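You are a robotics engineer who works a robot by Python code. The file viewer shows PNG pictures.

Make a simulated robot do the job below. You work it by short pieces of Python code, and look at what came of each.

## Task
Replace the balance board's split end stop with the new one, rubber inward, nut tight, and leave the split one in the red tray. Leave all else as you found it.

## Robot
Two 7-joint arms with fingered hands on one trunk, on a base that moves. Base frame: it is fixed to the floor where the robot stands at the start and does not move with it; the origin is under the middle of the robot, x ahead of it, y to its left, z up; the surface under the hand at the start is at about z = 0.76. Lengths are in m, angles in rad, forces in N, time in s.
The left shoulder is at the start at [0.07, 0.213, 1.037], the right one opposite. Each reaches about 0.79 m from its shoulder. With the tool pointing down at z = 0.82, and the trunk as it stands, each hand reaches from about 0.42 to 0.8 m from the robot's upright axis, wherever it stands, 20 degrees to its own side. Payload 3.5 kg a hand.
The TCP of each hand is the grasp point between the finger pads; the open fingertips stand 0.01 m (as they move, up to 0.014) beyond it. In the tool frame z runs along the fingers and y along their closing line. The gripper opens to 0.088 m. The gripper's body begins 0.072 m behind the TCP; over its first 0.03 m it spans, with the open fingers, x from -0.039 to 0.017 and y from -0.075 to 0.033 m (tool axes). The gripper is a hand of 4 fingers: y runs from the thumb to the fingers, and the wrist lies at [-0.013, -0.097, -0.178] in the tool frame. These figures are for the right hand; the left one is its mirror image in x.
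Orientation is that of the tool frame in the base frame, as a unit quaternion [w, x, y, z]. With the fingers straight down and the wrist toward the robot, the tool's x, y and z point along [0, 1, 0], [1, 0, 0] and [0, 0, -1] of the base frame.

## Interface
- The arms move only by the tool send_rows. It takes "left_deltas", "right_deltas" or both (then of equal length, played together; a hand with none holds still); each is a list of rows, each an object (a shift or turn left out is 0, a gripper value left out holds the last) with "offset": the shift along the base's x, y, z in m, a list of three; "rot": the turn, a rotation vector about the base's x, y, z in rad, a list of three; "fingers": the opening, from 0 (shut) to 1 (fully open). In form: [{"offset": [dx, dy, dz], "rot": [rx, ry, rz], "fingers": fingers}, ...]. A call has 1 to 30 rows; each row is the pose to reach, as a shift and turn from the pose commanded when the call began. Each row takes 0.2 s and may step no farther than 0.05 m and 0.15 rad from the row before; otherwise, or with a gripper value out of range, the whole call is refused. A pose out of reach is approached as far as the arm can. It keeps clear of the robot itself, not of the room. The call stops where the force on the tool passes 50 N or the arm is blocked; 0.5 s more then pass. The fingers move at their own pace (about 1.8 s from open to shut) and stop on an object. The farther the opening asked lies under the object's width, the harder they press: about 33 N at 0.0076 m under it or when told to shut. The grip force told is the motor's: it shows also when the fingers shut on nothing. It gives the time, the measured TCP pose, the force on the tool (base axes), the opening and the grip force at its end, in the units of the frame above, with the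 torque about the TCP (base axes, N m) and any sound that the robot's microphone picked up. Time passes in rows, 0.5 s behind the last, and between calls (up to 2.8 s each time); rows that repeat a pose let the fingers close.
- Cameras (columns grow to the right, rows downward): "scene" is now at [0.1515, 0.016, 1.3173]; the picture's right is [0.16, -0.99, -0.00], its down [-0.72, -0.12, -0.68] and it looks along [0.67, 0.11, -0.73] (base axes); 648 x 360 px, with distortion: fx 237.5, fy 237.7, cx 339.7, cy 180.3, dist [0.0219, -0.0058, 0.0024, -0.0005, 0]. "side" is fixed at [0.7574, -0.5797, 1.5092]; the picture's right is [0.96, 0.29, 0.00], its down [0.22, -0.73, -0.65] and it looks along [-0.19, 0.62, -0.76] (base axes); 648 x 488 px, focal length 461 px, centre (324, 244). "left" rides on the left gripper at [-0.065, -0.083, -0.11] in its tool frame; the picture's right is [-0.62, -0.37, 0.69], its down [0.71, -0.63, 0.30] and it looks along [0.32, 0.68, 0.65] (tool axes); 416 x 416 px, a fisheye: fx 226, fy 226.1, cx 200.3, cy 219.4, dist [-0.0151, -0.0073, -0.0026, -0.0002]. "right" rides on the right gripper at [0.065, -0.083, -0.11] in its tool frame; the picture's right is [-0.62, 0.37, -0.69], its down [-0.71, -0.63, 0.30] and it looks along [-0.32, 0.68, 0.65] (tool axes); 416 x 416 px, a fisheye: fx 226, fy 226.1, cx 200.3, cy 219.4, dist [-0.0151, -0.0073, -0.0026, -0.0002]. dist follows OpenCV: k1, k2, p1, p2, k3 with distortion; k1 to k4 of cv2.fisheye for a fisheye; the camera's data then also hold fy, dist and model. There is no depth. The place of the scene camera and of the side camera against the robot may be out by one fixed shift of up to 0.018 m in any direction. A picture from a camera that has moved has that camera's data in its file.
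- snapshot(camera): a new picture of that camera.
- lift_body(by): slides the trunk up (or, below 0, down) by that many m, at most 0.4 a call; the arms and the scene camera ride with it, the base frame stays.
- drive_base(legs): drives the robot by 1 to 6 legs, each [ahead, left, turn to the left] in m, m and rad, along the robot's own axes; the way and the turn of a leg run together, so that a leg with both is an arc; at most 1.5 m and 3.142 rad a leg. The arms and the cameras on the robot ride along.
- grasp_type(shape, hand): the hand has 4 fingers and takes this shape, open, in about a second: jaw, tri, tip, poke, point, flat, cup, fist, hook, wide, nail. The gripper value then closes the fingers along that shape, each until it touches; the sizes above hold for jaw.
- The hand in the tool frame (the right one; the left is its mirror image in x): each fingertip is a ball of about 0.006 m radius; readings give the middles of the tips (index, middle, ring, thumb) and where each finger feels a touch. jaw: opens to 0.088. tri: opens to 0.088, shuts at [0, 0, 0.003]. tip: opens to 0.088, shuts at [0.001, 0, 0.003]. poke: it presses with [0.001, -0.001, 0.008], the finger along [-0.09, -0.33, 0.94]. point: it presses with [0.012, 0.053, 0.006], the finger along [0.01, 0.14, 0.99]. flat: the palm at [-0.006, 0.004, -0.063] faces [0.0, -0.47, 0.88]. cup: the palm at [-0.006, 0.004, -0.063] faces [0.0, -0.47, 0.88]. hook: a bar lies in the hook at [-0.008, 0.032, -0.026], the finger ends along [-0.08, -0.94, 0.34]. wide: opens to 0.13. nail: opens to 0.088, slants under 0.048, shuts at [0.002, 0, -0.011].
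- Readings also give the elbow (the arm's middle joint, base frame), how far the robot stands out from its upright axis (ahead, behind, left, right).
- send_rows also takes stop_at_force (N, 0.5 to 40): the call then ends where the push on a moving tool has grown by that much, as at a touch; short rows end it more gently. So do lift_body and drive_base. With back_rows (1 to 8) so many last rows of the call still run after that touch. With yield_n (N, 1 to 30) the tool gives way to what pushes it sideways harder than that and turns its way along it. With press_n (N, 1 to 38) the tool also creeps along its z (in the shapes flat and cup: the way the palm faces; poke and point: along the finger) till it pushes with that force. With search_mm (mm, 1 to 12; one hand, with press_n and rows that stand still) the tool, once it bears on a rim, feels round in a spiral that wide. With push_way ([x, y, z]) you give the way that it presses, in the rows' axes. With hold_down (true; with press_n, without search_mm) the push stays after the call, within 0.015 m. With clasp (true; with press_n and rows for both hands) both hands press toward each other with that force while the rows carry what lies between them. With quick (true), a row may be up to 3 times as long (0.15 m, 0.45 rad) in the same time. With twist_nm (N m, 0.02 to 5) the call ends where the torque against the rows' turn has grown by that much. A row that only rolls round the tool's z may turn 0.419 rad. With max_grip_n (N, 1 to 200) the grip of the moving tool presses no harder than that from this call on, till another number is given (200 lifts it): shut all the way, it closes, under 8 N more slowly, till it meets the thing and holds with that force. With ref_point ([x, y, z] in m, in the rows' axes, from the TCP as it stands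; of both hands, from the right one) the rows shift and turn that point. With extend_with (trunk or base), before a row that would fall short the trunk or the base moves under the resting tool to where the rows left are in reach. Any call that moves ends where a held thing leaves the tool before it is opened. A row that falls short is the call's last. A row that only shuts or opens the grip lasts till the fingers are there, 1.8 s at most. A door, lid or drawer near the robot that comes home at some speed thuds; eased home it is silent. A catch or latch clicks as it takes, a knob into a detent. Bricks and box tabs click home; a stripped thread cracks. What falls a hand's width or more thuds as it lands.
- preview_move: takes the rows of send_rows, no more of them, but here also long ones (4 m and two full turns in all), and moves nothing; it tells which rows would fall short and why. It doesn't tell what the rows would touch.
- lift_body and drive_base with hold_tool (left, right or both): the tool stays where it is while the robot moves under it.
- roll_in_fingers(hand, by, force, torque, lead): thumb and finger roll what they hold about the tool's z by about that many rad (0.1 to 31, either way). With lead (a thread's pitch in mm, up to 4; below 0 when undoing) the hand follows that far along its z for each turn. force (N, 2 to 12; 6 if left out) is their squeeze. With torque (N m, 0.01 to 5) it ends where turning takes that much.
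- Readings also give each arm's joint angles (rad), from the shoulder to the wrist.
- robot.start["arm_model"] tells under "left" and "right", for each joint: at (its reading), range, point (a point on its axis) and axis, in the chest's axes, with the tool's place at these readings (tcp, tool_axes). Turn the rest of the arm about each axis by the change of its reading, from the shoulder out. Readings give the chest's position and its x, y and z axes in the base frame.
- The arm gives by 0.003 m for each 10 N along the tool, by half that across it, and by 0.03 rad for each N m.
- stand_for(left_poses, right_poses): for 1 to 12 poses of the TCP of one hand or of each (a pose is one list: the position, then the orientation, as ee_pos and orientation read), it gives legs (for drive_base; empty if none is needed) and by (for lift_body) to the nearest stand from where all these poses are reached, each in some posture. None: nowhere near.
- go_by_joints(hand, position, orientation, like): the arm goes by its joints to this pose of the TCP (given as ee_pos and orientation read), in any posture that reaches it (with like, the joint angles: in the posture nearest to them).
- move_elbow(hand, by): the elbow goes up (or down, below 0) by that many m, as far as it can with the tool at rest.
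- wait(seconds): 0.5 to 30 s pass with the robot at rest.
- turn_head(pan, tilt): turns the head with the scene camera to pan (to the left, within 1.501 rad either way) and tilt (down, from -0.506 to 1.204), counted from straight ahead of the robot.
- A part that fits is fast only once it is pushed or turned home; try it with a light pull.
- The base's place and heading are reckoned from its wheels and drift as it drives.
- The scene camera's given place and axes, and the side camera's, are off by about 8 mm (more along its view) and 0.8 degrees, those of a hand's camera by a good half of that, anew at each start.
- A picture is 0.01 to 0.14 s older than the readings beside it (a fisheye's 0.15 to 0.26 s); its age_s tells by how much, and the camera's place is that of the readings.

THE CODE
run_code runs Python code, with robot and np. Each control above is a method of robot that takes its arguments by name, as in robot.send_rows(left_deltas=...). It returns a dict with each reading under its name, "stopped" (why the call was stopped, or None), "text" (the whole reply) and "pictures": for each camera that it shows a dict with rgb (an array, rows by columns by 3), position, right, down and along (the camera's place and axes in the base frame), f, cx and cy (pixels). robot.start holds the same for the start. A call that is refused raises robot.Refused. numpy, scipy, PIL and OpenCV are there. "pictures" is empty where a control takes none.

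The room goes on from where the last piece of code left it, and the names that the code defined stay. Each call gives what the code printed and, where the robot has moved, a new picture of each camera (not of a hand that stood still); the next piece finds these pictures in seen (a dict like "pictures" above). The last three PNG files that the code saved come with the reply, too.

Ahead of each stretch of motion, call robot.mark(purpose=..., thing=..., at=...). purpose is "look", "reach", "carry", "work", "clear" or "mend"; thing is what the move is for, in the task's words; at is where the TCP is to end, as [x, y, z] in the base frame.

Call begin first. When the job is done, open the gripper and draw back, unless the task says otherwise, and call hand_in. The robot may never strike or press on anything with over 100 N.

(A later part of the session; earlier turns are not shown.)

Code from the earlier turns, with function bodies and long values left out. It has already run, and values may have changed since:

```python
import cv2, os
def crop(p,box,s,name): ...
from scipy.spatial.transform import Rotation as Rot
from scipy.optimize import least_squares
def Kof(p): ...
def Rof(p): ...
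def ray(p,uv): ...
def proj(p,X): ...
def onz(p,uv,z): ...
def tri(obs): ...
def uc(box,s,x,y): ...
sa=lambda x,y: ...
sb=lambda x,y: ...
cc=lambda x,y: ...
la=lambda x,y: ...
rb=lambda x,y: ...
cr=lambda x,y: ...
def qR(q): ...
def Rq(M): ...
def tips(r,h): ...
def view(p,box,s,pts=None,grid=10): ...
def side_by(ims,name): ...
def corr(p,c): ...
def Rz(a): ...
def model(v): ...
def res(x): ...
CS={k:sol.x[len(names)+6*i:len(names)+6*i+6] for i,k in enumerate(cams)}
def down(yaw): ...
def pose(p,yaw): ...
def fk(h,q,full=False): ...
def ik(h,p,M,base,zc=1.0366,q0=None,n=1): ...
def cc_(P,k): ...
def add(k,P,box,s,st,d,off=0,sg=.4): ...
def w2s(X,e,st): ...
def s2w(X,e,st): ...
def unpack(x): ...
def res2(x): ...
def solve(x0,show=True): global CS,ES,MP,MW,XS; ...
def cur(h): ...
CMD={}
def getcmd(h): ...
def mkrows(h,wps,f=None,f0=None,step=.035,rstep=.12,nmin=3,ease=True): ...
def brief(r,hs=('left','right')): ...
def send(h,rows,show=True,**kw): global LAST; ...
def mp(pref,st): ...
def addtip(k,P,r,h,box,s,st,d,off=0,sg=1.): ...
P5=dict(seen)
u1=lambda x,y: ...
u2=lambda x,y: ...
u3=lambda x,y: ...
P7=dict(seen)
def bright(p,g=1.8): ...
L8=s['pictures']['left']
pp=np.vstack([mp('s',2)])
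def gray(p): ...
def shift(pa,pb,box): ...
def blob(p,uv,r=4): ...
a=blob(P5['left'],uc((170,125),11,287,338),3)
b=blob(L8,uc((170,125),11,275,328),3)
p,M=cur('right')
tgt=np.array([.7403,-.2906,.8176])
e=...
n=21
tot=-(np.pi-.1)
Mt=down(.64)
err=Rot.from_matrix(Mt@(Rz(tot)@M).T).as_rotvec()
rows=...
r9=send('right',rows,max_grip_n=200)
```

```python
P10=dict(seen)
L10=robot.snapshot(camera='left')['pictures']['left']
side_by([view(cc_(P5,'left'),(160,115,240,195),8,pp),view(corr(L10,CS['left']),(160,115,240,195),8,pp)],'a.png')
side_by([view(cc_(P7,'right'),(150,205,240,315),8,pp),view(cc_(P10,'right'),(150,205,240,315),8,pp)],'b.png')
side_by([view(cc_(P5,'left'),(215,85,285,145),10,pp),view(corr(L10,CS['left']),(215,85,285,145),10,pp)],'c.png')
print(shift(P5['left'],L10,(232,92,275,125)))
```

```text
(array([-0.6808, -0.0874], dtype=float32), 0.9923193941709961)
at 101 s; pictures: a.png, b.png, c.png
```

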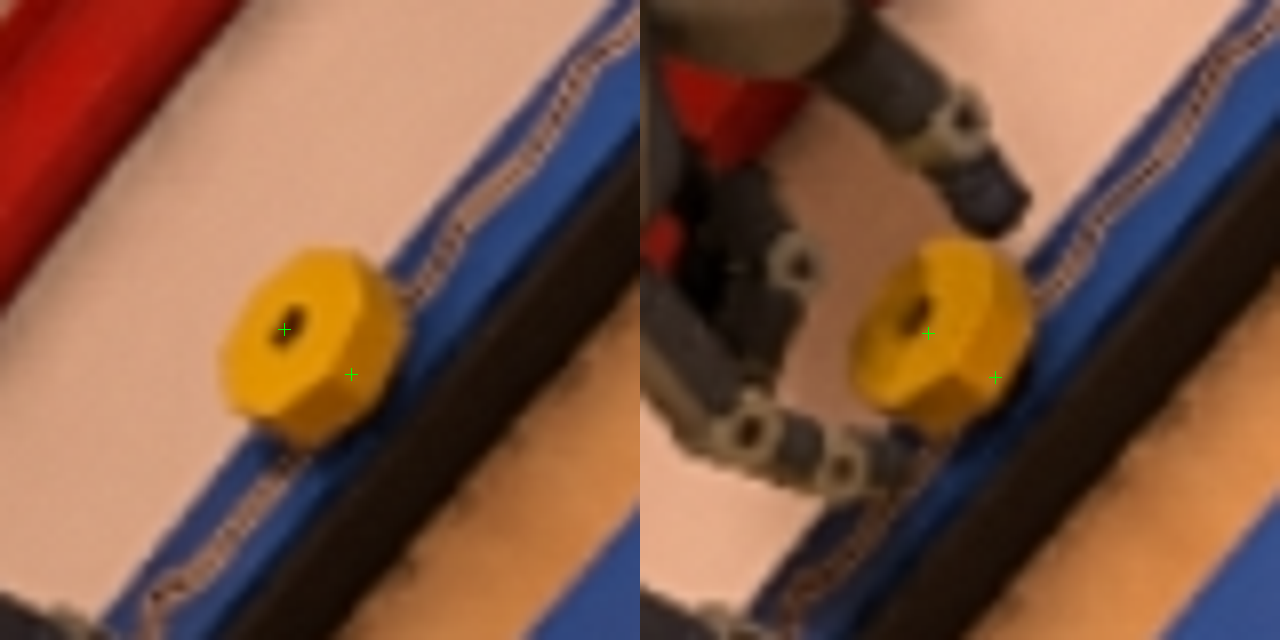

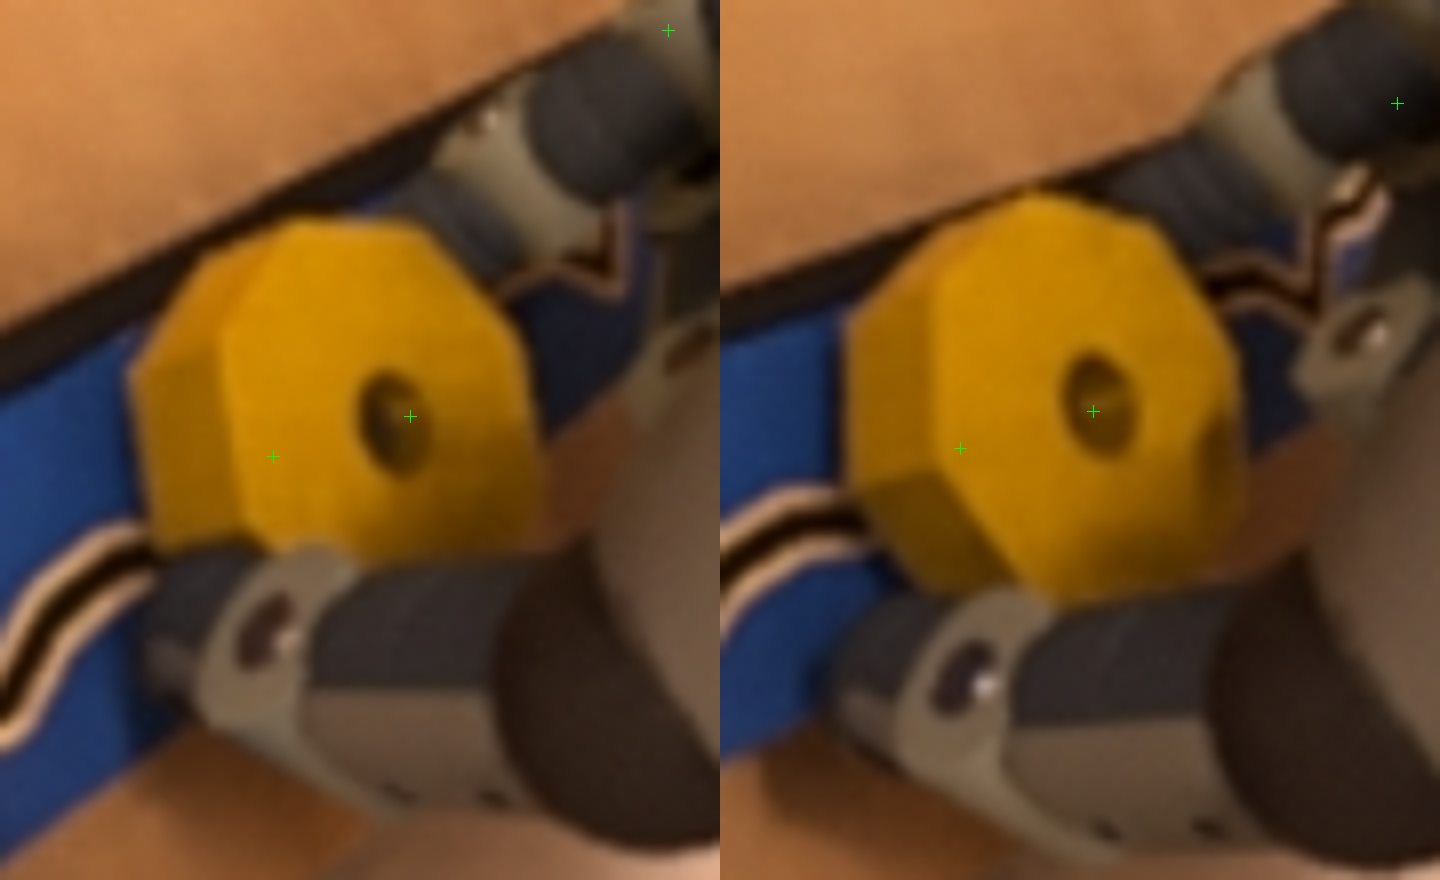

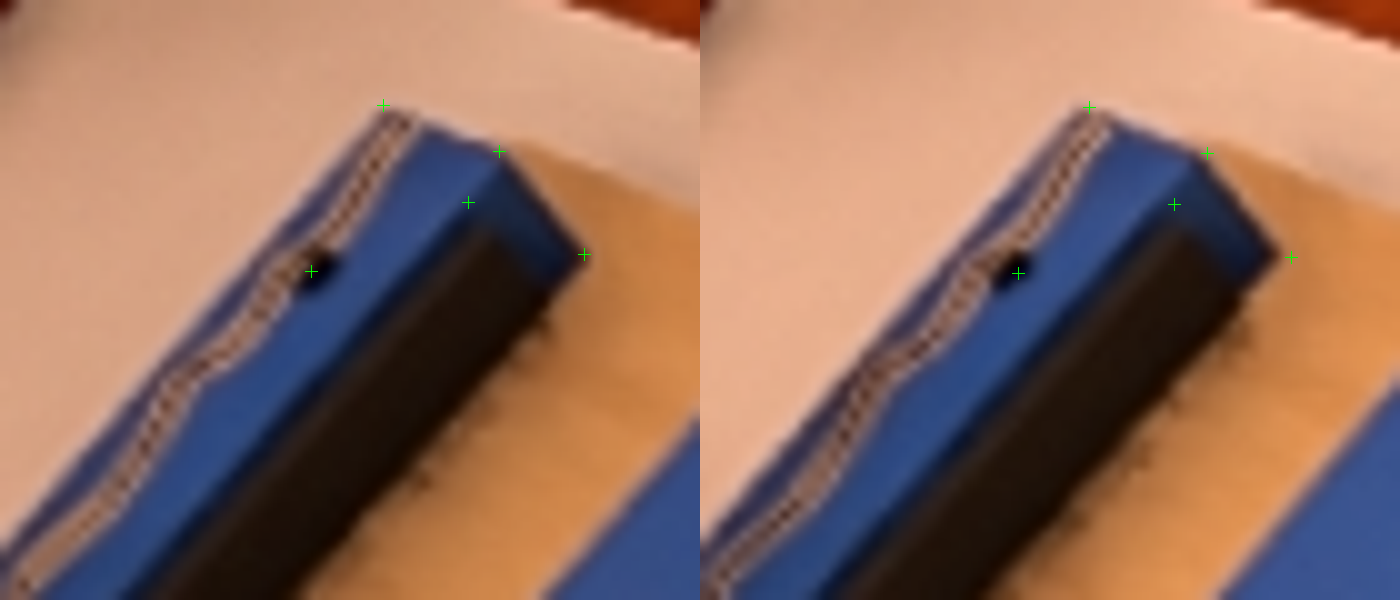

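```python
robot.mark(purpose='work',thing='nut',at=[.7403,-.2915,.824])
r11=robot.roll_in_fingers(hand='right',by=-25,force=6,lead=-1.3);LAST=r11;CMD.clear()
brief(r11,('right',))
L11=robot.snapshot(camera='left')['pictures']['left']
side_by([view(cc_(P5,'left'),(160,115,240,195),8,pp),view(corr(L11,CS['left']),(160,115,240,195),8,pp)],'a.png')
```

```text
t 168.2 stopped: it has come off its thread and is still held
   right_ee_pos: [0.7412, -0.2922, 0.8283]
   right_orientation: [0.007, 0.851, -0.524, 0.001]
   right_contact_force: [-0.9, 0.9, -0.5]
   right_wrist_torque: [-0.04, -0.01, -0.01]
   right_gripper_width: 0.0301
   right_grip_force: 6.6
   right_shape: tip
   right_fingertips: [[0.0003, 0.0213, 0.0025], [-0.0073, -0.0021, -0.0482], [-0.0207, -0.0037, -0.0543], [0.0013, -0.0207, 0.0029]]
   right_touch: [[0.0012, 0.018, 0.0028], -, -, [-0.0002, -0.0166, 0.002]]
   right_joint angles: [1.735, -0.323, 0.384, 0.545, -0.702, -1.95, -2.234]
   right_elbow: [0.6197, -0.4257, 1.0645]
   fingers rolled: -15.533
   strokes: 6
   stopped: it has come off its thread and is still held
at 168 s; pictures: scene, right, side, a.png
```

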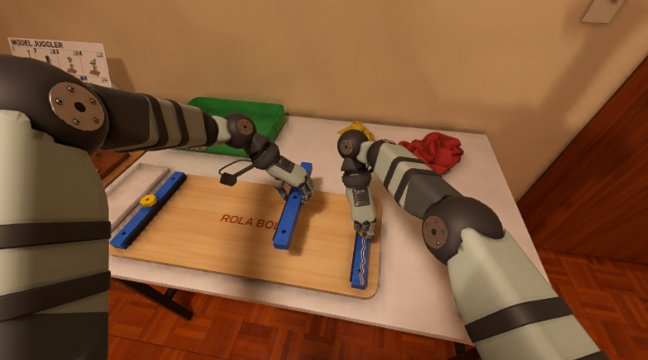

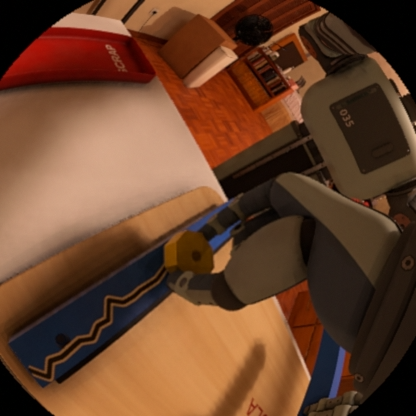

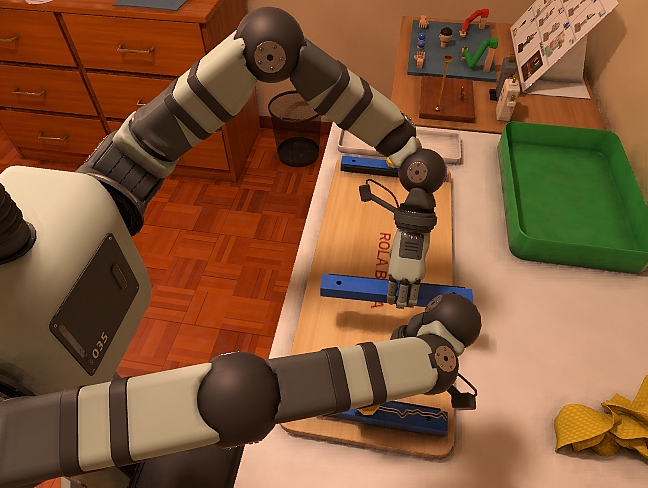

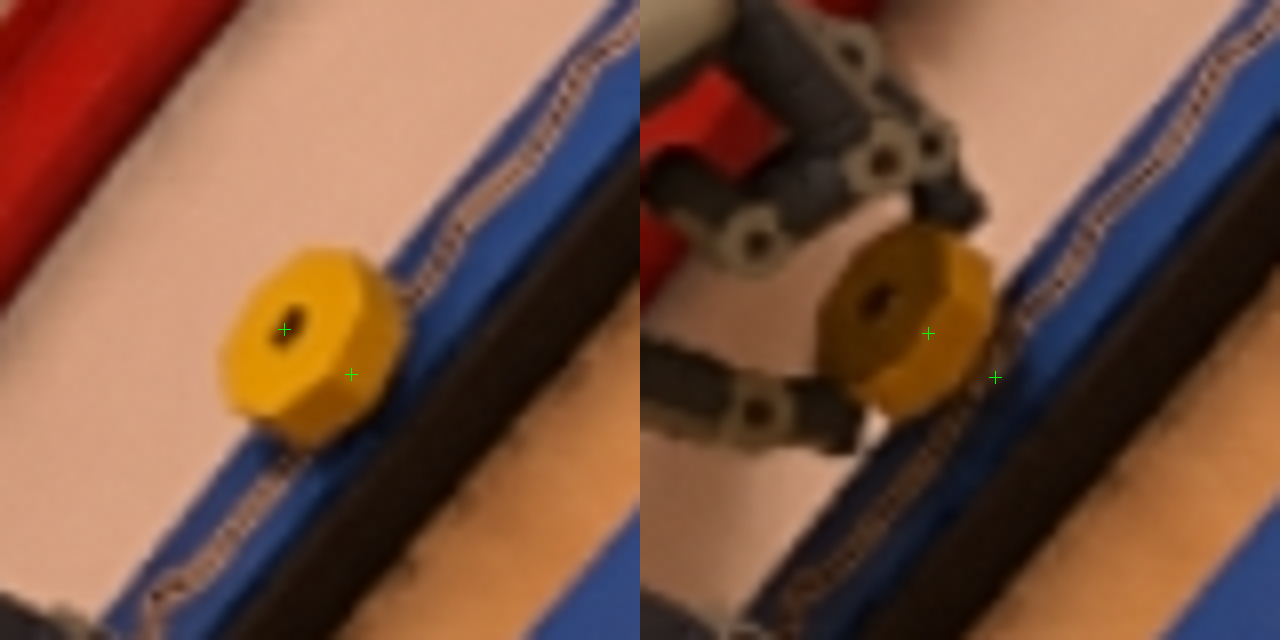

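```python
P11=dict(seen);CMD.clear()
p,M=cur('right');yaw0=np.arctan2(M[1,1],M[0,1])%(2*np.pi);print(yaw0)
PARK=np.array([.715,-.43,.7745]);YP=.1275+np.pi/2
robot.mark(purpose='carry',thing='nut',at=list(PARK))
rows=[{'offset':[0,0,z],'rot':[0,0,0]} for z in (.005,.012,.02)]
CMD['right']=(p+[0,0,.02],M)
more=mkrows('right',[(p+[-.006,-.04,.028],down(yaw0-.6)),(PARK+[0,.012,.045],down(YP+.35)),(PARK+[0,0,.014],down(YP))],step=.02)
CMD.clear()
for w in more: w['offset'][2]+=.02
rows+=more
print(len(rows),robot.preview_move(right_deltas=rows)['text'])
r12=send('right',rows)
```

```text
3.6085053728855288
20 every row is in reach
right fingertips at the last pose, as now bent (base frame): [[0.713, -0.409, 0.786], [0.722, -0.431, 0.838], [0.737, -0.431, 0.844], [0.717, -0.451, 0.787]]
t 173.3 stopped: None
   right_ee_pos: [0.715, -0.4295, 0.7889]
   right_orientation: [-0.002, -0.061, 0.998, -0.003]
   right_contact_force: [0.2, 0.2, -0.1]
   right_wrist_torque: [-0.02, -0.04, 0.0]
   right_gripper_width: 0.0251
   right_grip_force: 33.8
   right_shape: tip
   right_fingertips: [[0.0003, 0.0213, 0.0025], [-0.0073, -0.0021, -0.0482], [-0.0208, -0.0029, -0.0553], [0.0003, -0.018, 0.0022]]
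   right_touch: [[0.0003, 0.0189, 0.0024], -, -, [0.0007, -0.0139, 0.0015]]
   right_joint angles: [2.272, 0.342, 0.164, 1.895, -0.323, -0.45, -1.576]
   right_elbow: [0.6015, -0.6298, 1.2037]
   right joints allow a turn about the tool's z of: [2.443, -1.92]
at 173 s; pictures: scene, right, side
```

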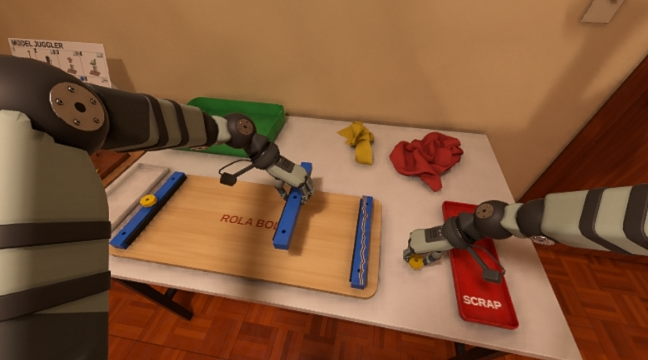

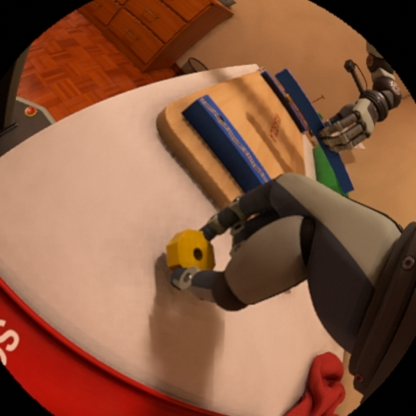

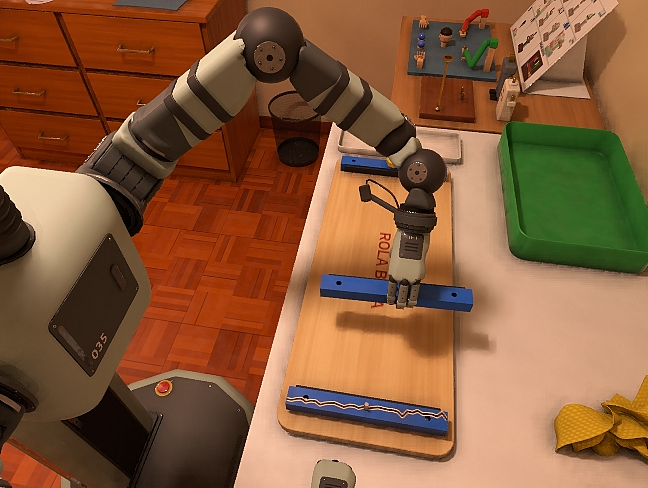

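```python
P12=dict(seen)
side_by([view(bright(cc_(P11,'right'),1.5),(150,205,240,315),8),view(cc_(P12,'right'),(150,205,240,315),8)],'a.png')
L12=robot.snapshot(camera='left')['pictures']['left']
side_by([view(corr(L12,CS['left']),(100,90,240,195),7,pp),view(cc_(P12,'side'),(345,385,390,425),10,np.array([MW['shc'],MW['snut']]))],'b.png')
```

```text
at 173 s; pictures: a.png, b.png
```

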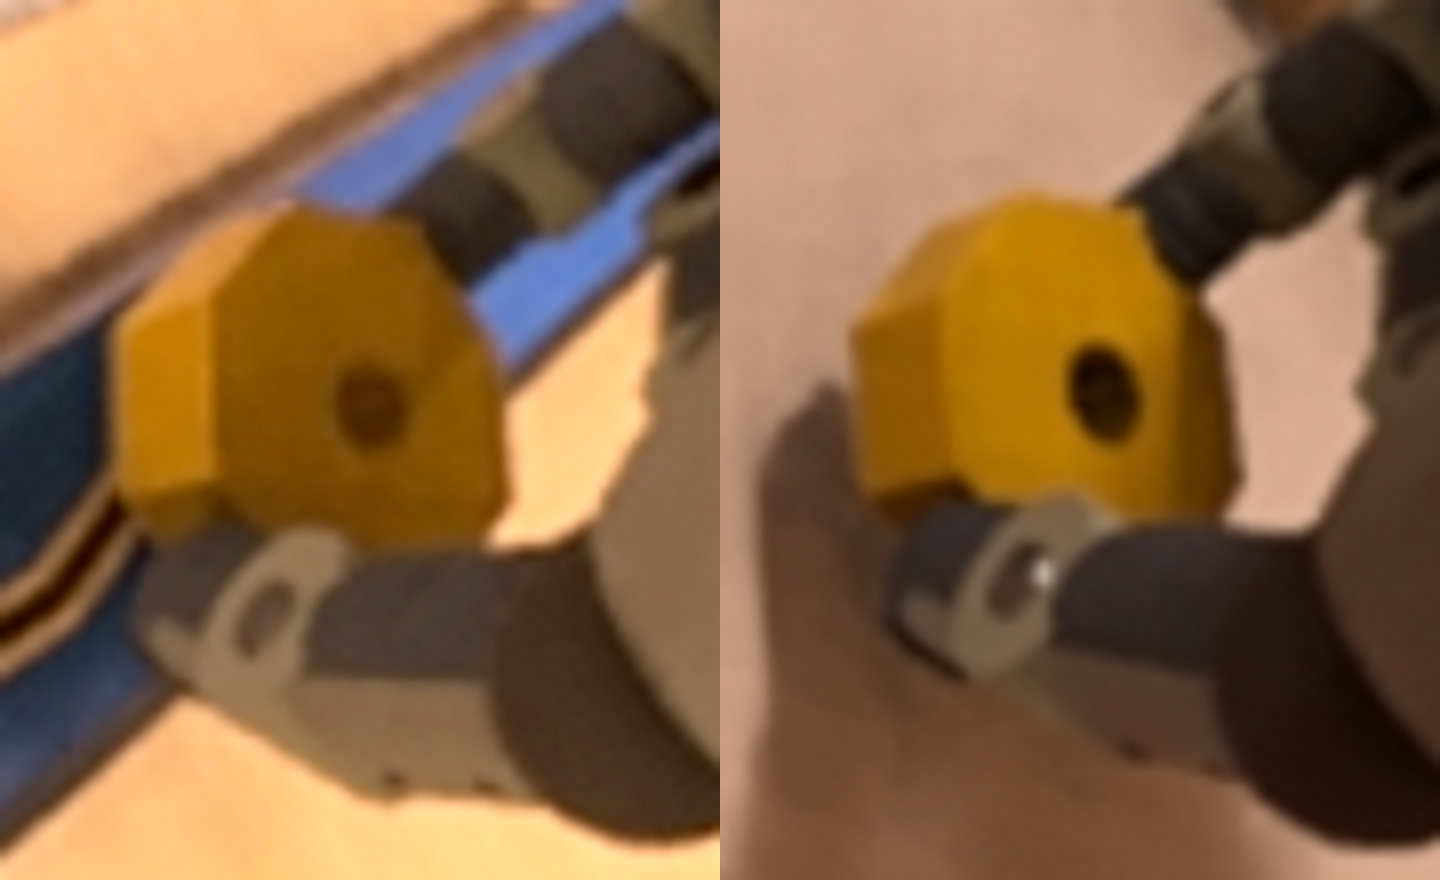

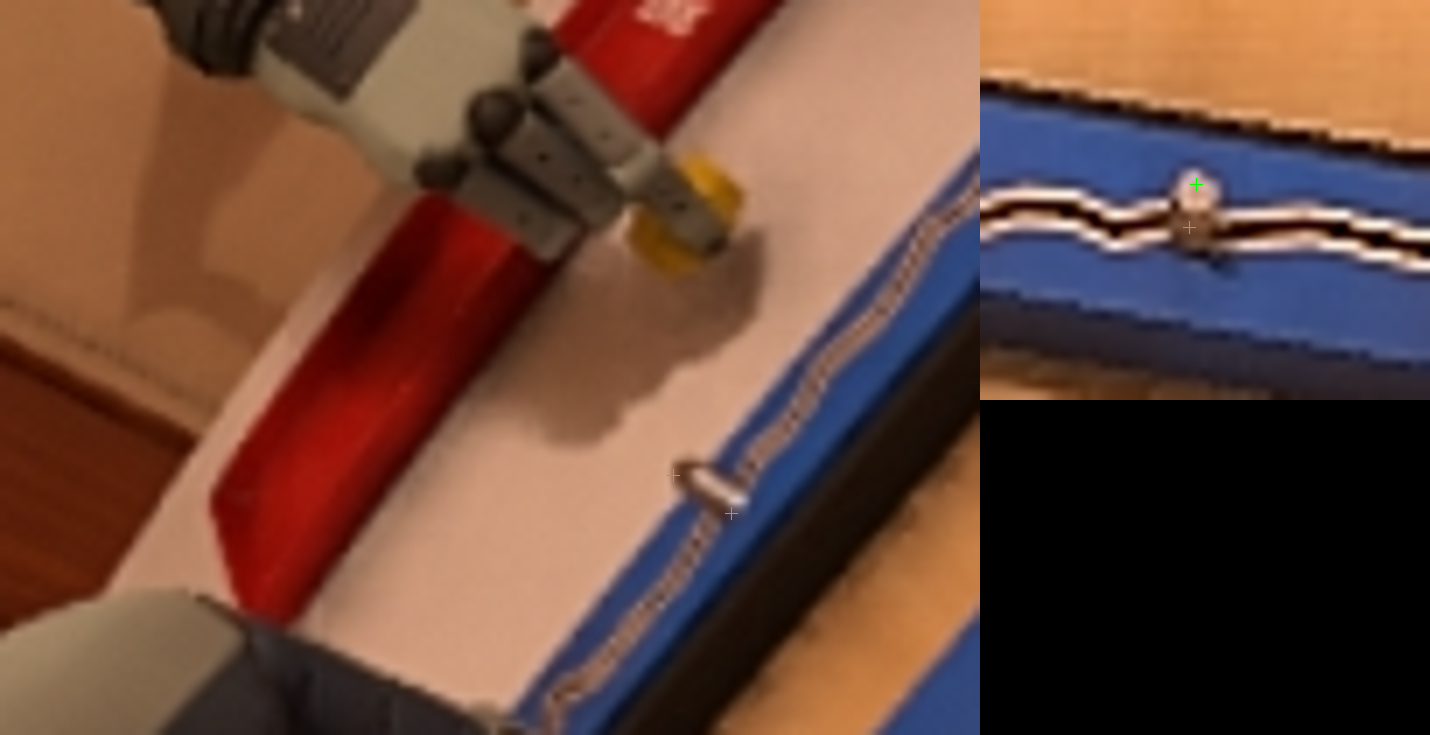

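```python
CMD.clear()
robot.mark(purpose='carry',thing='nut',at=list(PARK))
rows=[{'offset':[0,0,-z]} for z in (.005,.009,.012,.014,.016,.018,.02)]
r13=send('right',rows,stop_at_force=2.,max_grip_n=10)
```

```text
t 174.9 stopped: stopped in row 6 (right hand): the force on the tool changed by as much as was asked; the commanded pose now lies on the row's line, as far along as the tool got
   right_ee_pos: [0.7165, -0.4291, 0.7773]
   right_orientation: [-0.001, -0.061, 0.998, -0.002]
   right_contact_force: [-0.5, -0.1, 0.8]
   right_wrist_torque: [0.01, 0.02, 0.02]
   right_gripper_width: 0.0274
   right_grip_force: 10.3
   right_shape: tip
   right_fingertips: [[0.0003, 0.0206, 0.0029], [-0.0072, -0.0014, -0.0504], [-0.0208, -0.0029, -0.0553], [0.0003, -0.0208, 0.0024]]
   right_touch: [[0.0004, 0.0166, 0.0029], -, -, [0.0006, -0.0172, 0.0027]]
   right_joint angles: [2.234, 0.337, 0.164, 1.883, -0.33, -0.429, -1.59]
   right_elbow: [0.6068, -0.6278, 1.1971]
   right joints allow a turn about the tool's z of: [5.236, -1.92]
   stopped in row 6 (right hand): the force on the tool changed by as much as was asked; the commanded pose now lies on the row's line, as far along as the tool got
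at 175 s; pictures: scene, right, side
```

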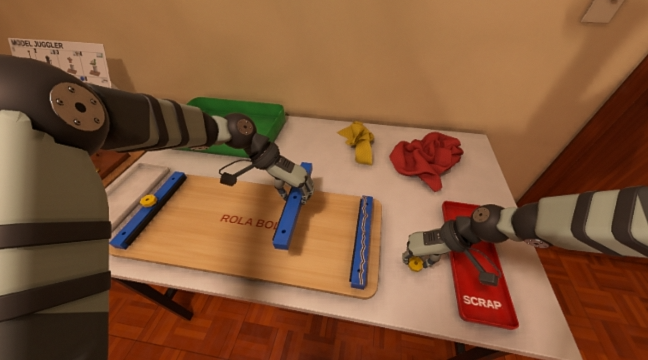

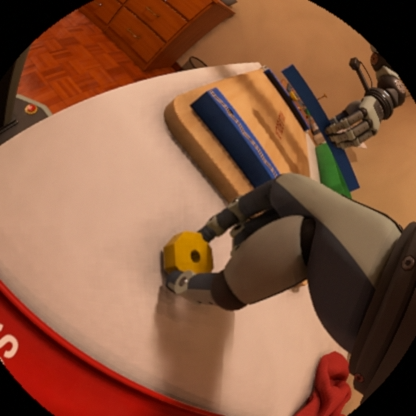

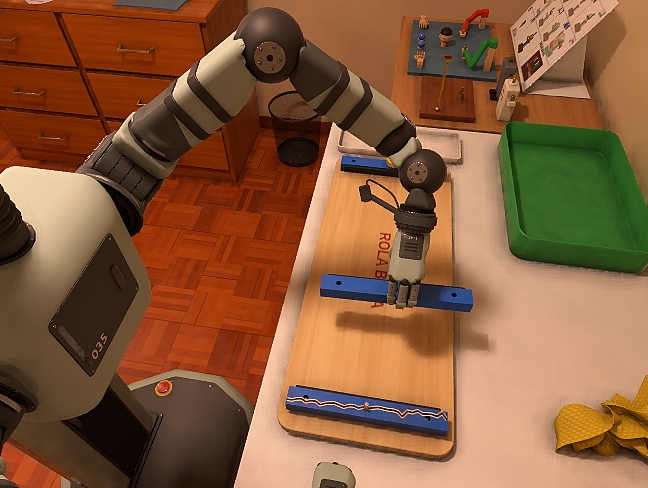

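```python
P13=dict(seen)
L13=robot.snapshot(camera='left')['pictures']['left']
side_by([view(cc_(P13,'right'),(140,205,240,315),8),view(corr(L13,CS['left']),(170,95,230,155),10)],'a.png')
print(tri([(cc_(P13,'right'),blob(P13['right'],(195,256),7)),(cc_(P13,'scene'),(417,264))]))
side_by([view(cc_(P13,'scene'),(395,240,445,285),14)],'b.png')
```

```text
(array([ 0.7118, -0.4317,  0.7791]), [array([-0.4, -0.3]), array([ 0. , -0.1])])
at 175 s; pictures: a.png, b.png
```

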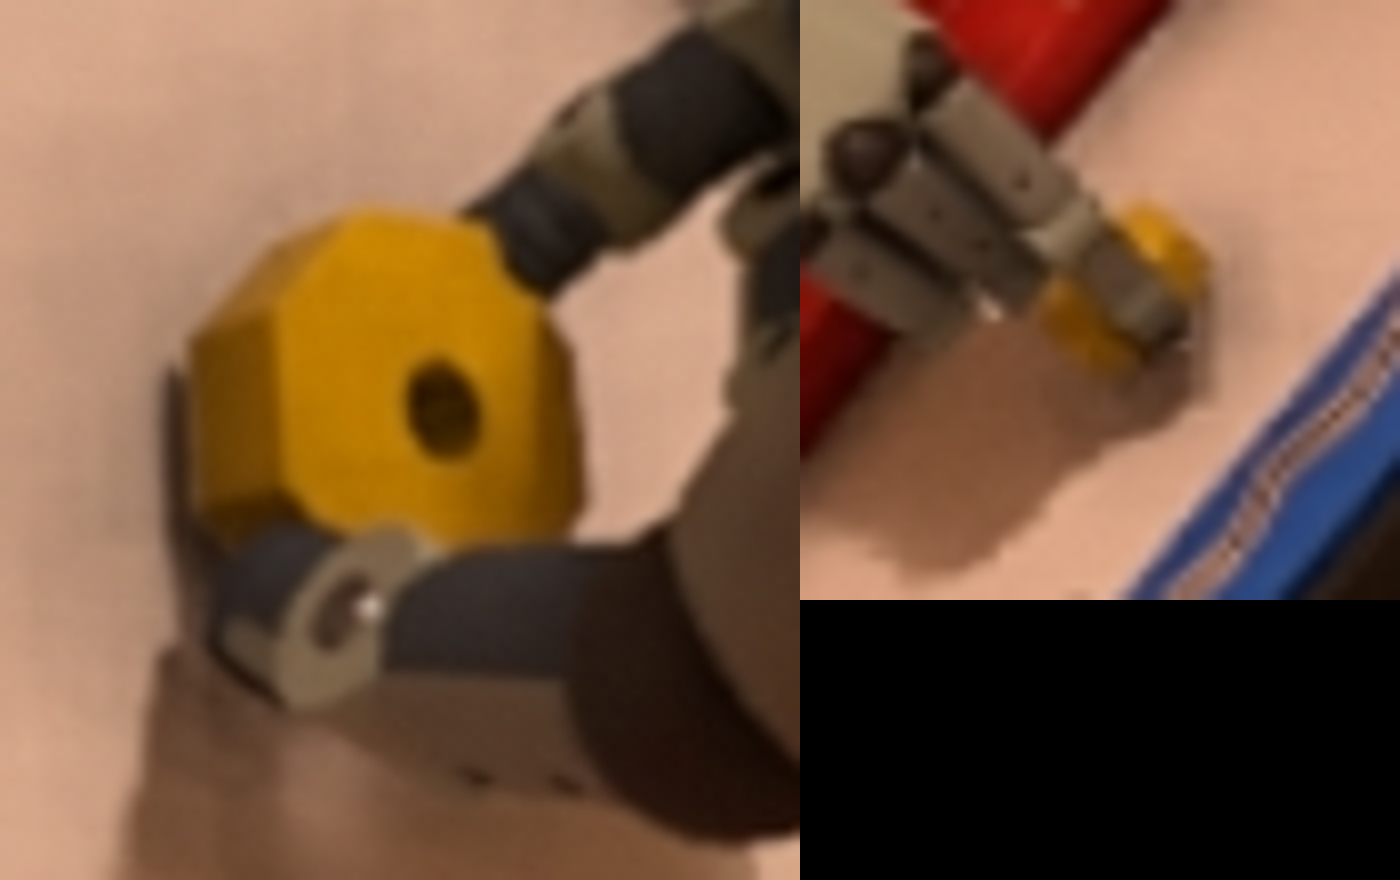

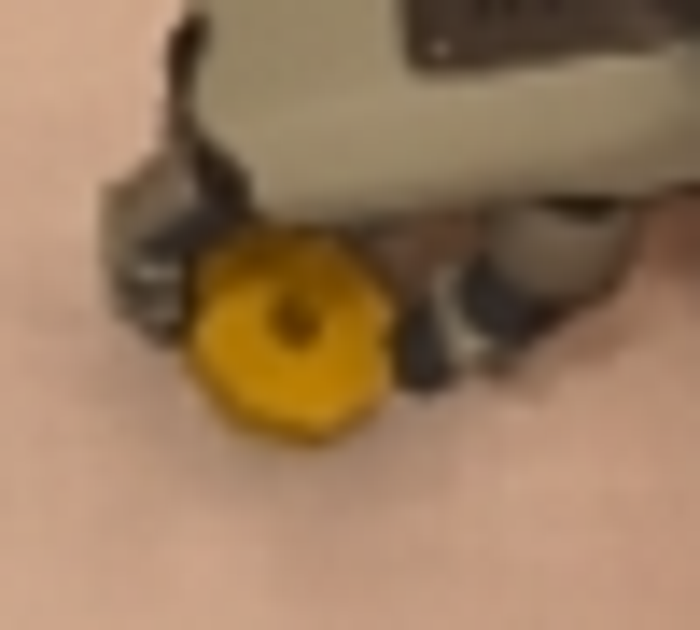

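```python
CMD.clear()
p,M=cur('right');PARKED=p.copy()
u=np.array([np.cos(.1275),np.sin(.1275),0]);v=np.array([-np.sin(.1275),np.cos(.1275),0])
STUD=np.array([.7403,-.2904,0])
GS=STUD+.002*v+[0,0,.7935]
robot.mark(purpose='clear',thing='nut',at=list(p+[0,0,.03]))
r=send('right',[{'fingers':.58},{'offset':[0,0,.012],'fingers':.58},{'offset':[.001,.003,.032],'fingers':.58}],show=False)
robot.mark(purpose='reach',thing='split end stop',at=list(GS))
rows=mkrows('right',[(p+[.008,.04,.06],down(YP)),(GS+[0,0,.045],down(YP))],step=.03)
r=send('right',rows,show=False);print(r['stopped'])
r14=robot.grasp_type(shape='jaw',hand='right');LAST=r14;brief(r14,('right',))
```

```text
None
t 180.2 stopped: None
   right_ee_pos: [0.7396, -0.2911, 0.838]
   right_orientation: [0.001, -0.065, 0.998, -0.001]
   right_contact_force: [0.0, -0.4, 0.4]
   right_wrist_torque: [0.01, -0.01, 0.03]
   right_gripper_width: 0.0863
   right_grip_force: 0.2
   right_shape: jaw
   right_fingertips: [[0.0061, 0.0497, 0.0019], [-0.0091, 0.0454, 0.0045], [-0.0229, 0.0427, 0.0017], [0.0001, -0.0505, 0.0019]]
   right_joint angles: [2.239, 0.089, 0.438, 1.646, -0.272, -0.501, -1.237]
   right_elbow: [0.609, -0.5495, 1.2107]
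at 180 s; pictures: scene, right, side
```

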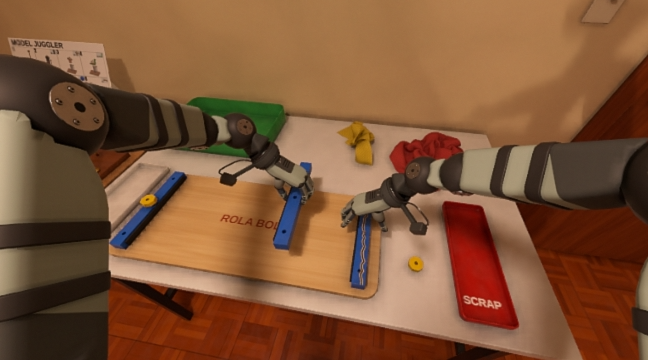

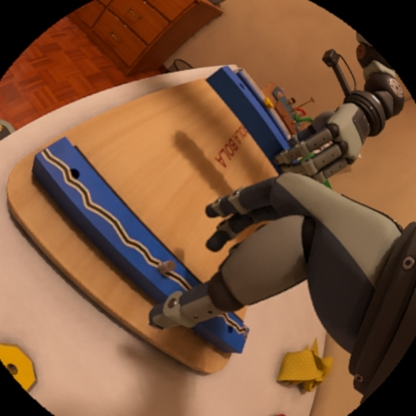

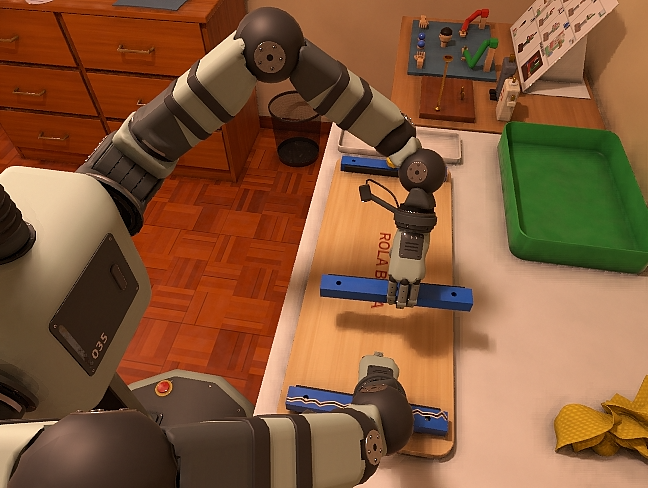

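```python
P14=dict(seen)
view(cc_(P14,'right'),(20,125,270,375),5,np.vstack([mp('s',2),tips(r14,'right')])).save('a.png')
```

```text
at 180 s; pictures: a.png
```

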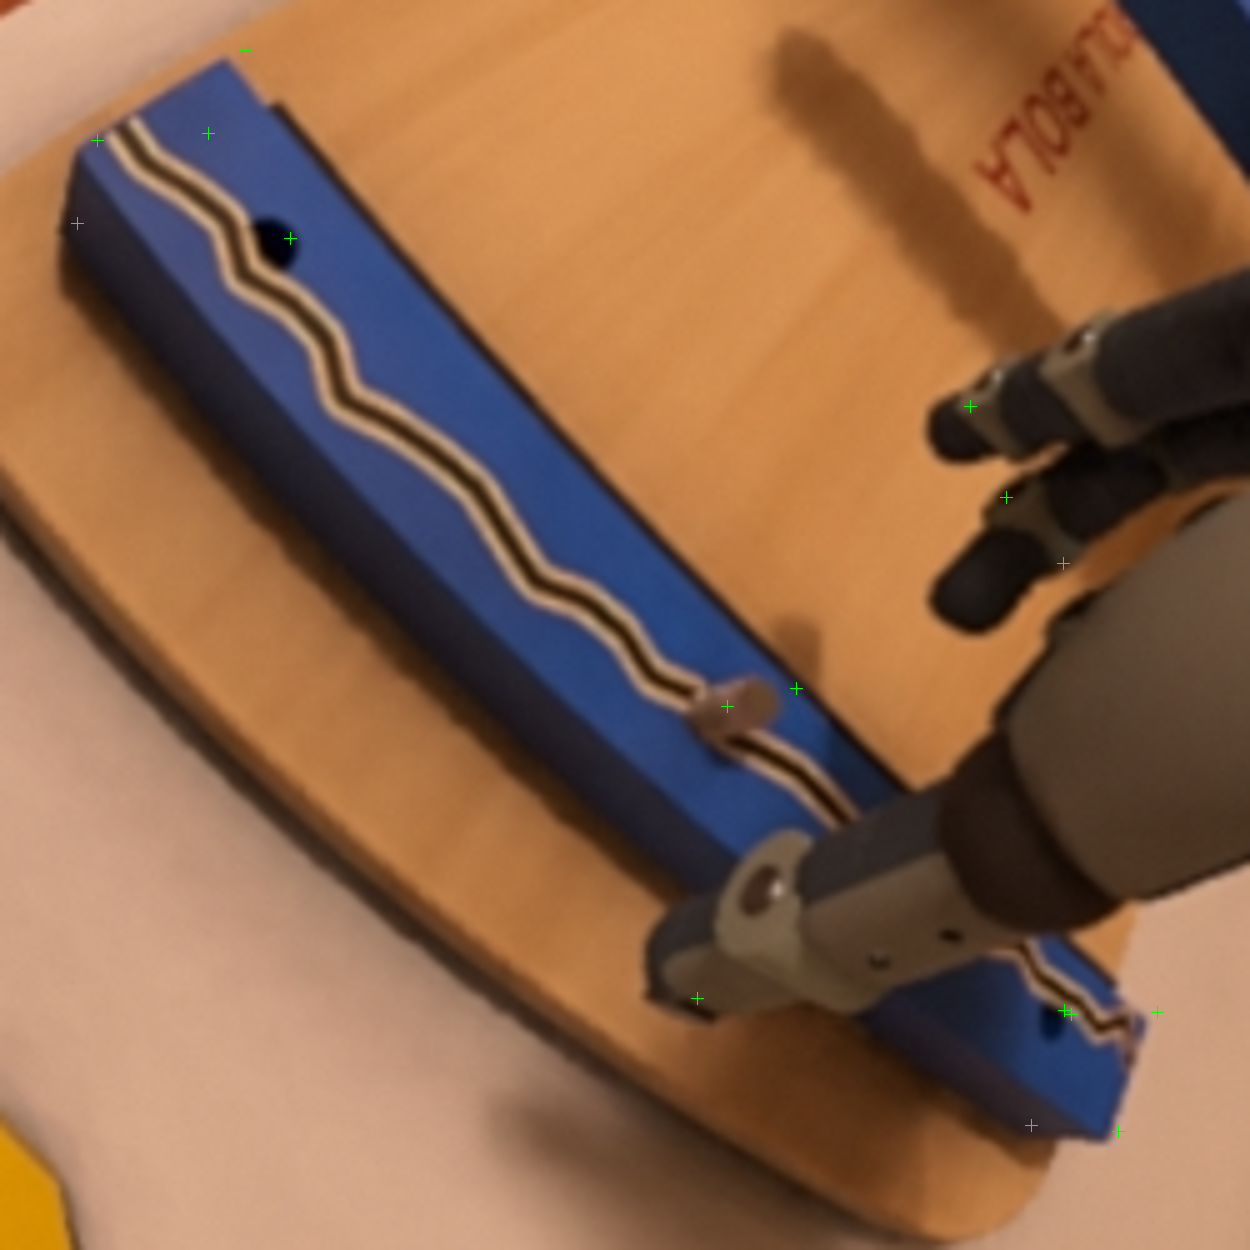

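```python
Ls,Ws,Hs,Ho=.2485,.029,.023,.095
LOC={'hn':(-Ho,0,0),'hf':(Ho,0,0),'hc':(0,0,0),'top':(0,0,.0145)}
for a,an in((-Ls/2,'n'),(Ls/2,'f')):
    for b,bn in((Ws/2,'l'),(-Ws/2,'r')):
        LOC[an+bn+'t']=(a,b,0);LOC[an+bn+'b']=(a,b,-Hs)
def fitstop(obs,x0,free=(0,1,2,5),prior=None):
    x0=np.array(x0,float)
    def full(y): x=x0.copy();x[list(free)]=y;return x
    def f(y):
        x=full(y);M=Rz(x[5])@Rot.from_rotvec([x[3],x[4],0]).as_matrix()
        r=[(proj(p,x[:3]+M@np.array(LOC[n]))-uv)/.5 for p,n,uv in obs]
        if prior is not None: r.append((x-x0)/prior)
        return np.concatenate(r)
    o=least_squares(f,x0[list(free)],loss='soft_l1',x_scale=.01)
    sd=np.sqrt(np.diag(np.linalg.inv(o.jac.T@o.jac)))
    print('fit',full(o.x),'sd',sd,'res',np.round(f(o.x)[:2*len(obs)]*.5,1));return full(o.x)
def ob(p,box,s,d,off=0): return [(p,n,uc(box,s,x-off,y)) for n,(x,y) in d.items()]
x14=fitstop(ob(cc_(P14,'right'),(20,125),5,dict(hn=(272,245),hf=(1052,1021),nlt=(228,57),nrt=(78,151),nrb=(60,232),frt=(1109,1143),flt=(1147,1018),top=(757,705))),[.7403,-.2904,.8018,0,0,.1275])
```

```text
fit [ 0.7398 -0.2931  0.8003  0.      0.      0.1264] sd [0.0002 0.0003 0.0004 0.002 ] res [-0.3  0.3  0.1  0.  -0.3  0.2  0.1 -0.2  0.1 -0.1 -0.3 -0.2 -0.1  0.9  2.1 -0.6]
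at 180 s; pictures: none, as the robot has not moved
```

```python
CMD.clear()
GS=np.array([.7398,-.2926,.7928])+.002*v
robot.mark(purpose='reach',thing='split end stop',at=list(GS))
rows=mkrows('right',[(GS,down(YP))],step=.012,f=.62,f0=.9)
rows.append(dict(rows[-1],fingers=0.))
r15=send('right',rows,max_grip_n=22)
```

```text
t 182.9 stopped: None
   right_ee_pos: [0.7404, -0.2884, 0.792]
   right_orientation: [0.001, -0.066, 0.998, 0.003]
   right_contact_force: [0.0, 0.0, -0.1]
   right_wrist_torque: [0.01, 0.02, 0.02]
   right_gripper_width: 0.0295
   right_grip_force: 22.6
   right_shape: jaw
   right_fingertips: [[0.0048, 0.0185, 0.0026], [-0.0087, 0.0197, 0.0033], [-0.0228, 0.0199, 0.0005], [-0.0002, -0.025, 0.0028]]
   right_touch: [[0.0053, 0.0139, 0.003], [-0.0098, 0.0138, 0.0028], [-0.0229, 0.0142, 0.0018], [-0.0005, -0.0208, 0.0026]]
   right_joint angles: [2.124, 0.063, 0.412, 1.611, -0.29, -0.431, -1.285]
   right_elbow: [0.6183, -0.5354, 1.1789]
   right joints allow a turn about the tool's z of: [1.745, -2.094]
at 183 s; pictures: scene, right, side
```

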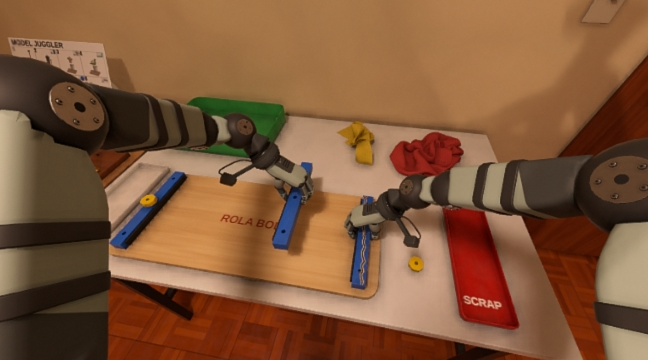

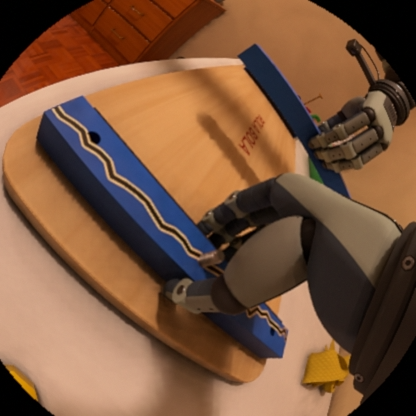

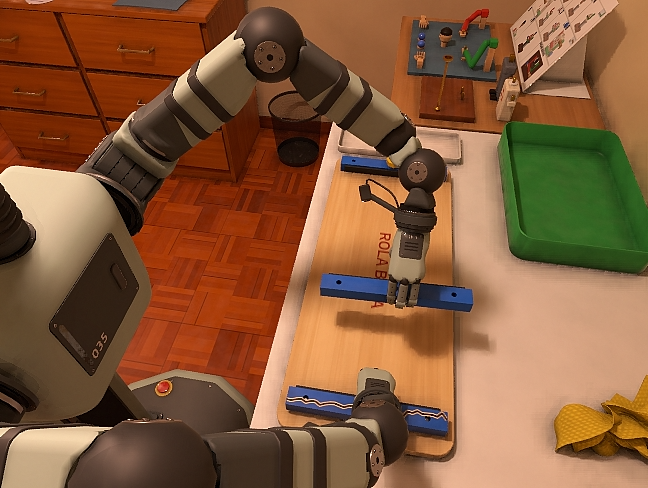

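```python
P15=dict(seen);CMD.clear()
p,M=cur('right')
robot.mark(purpose='work',thing='split end stop',at=list(p+[0,0,.052]))
rows=[{'offset':[0,0,z]} for z in np.arange(.005,.0551,.005)]
r16=send('right',rows,stop_at_force=9.)
```

```text
t 184.1 stopped: stopped in row 4 (right hand): the force on the tool changed by as much as was asked; the commanded pose now lies on the row's line, as far along as the tool got
   right_ee_pos: [0.7396, -0.289, 0.7993]
   right_orientation: [-0.001, -0.067, 0.998, 0.003]
   right_contact_force: [-1.7, 1.9, -1.1]
   right_wrist_torque: [0.04, 0.01, 0.11]
   right_gripper_width: 0.0235
   right_grip_force: 22.6
   right_shape: jaw
   right_fingertips: [[0.0038, 0.0173, 0.0027], [-0.0095, 0.018, 0.003], [-0.0229, 0.018, 0.0002], [0.0006, -0.0234, 0.0028]]
   right_touch: [[0.0035, 0.015, 0.0032], [-0.0095, 0.0147, 0.003], [-0.0224, 0.0149, 0.0003], [-0.0002, -0.0205, 0.0021]]
   right_joint angles: [2.14, 0.066, 0.414, 1.618, -0.293, -0.445, -1.279]
   right_elbow: [0.6199, -0.5404, 1.1823]
   right joints allow a turn about the tool's z of: [1.745, -2.094]
   stopped in row 4 (right hand): the force on the tool changed by as much as was asked; the commanded pose now lies on the row's line, as far along as the tool got
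at 184 s; pictures: scene, right, side
```

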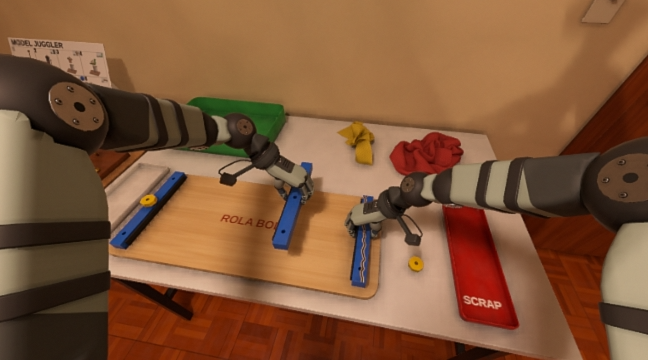

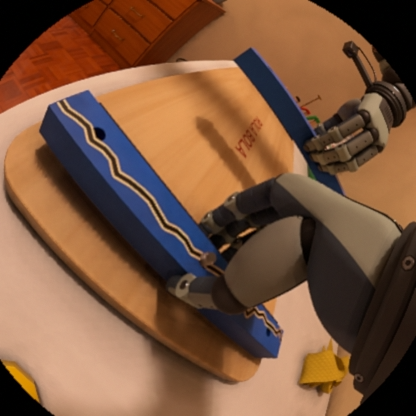

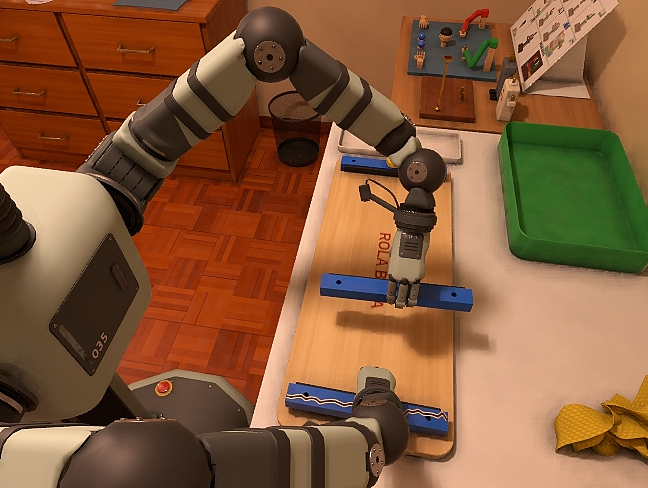

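```python
P16=dict(seen)
view(cc_(P15,'right'),(25,80,300,370),4,pp).save('a.png')
view(cc_(P16,'right'),(25,80,300,370),4,pp).save('b.png')
L16=robot.snapshot(camera='left')['pictures']['left']
side_by([view(corr(L12,CS['left']),(150,85,290,215),5,pp),view(corr(L16,CS['left']),(150,85,290,215),5,pp)],'c.png')
```

```text
at 184 s; pictures: a.png, b.png, c.png
```

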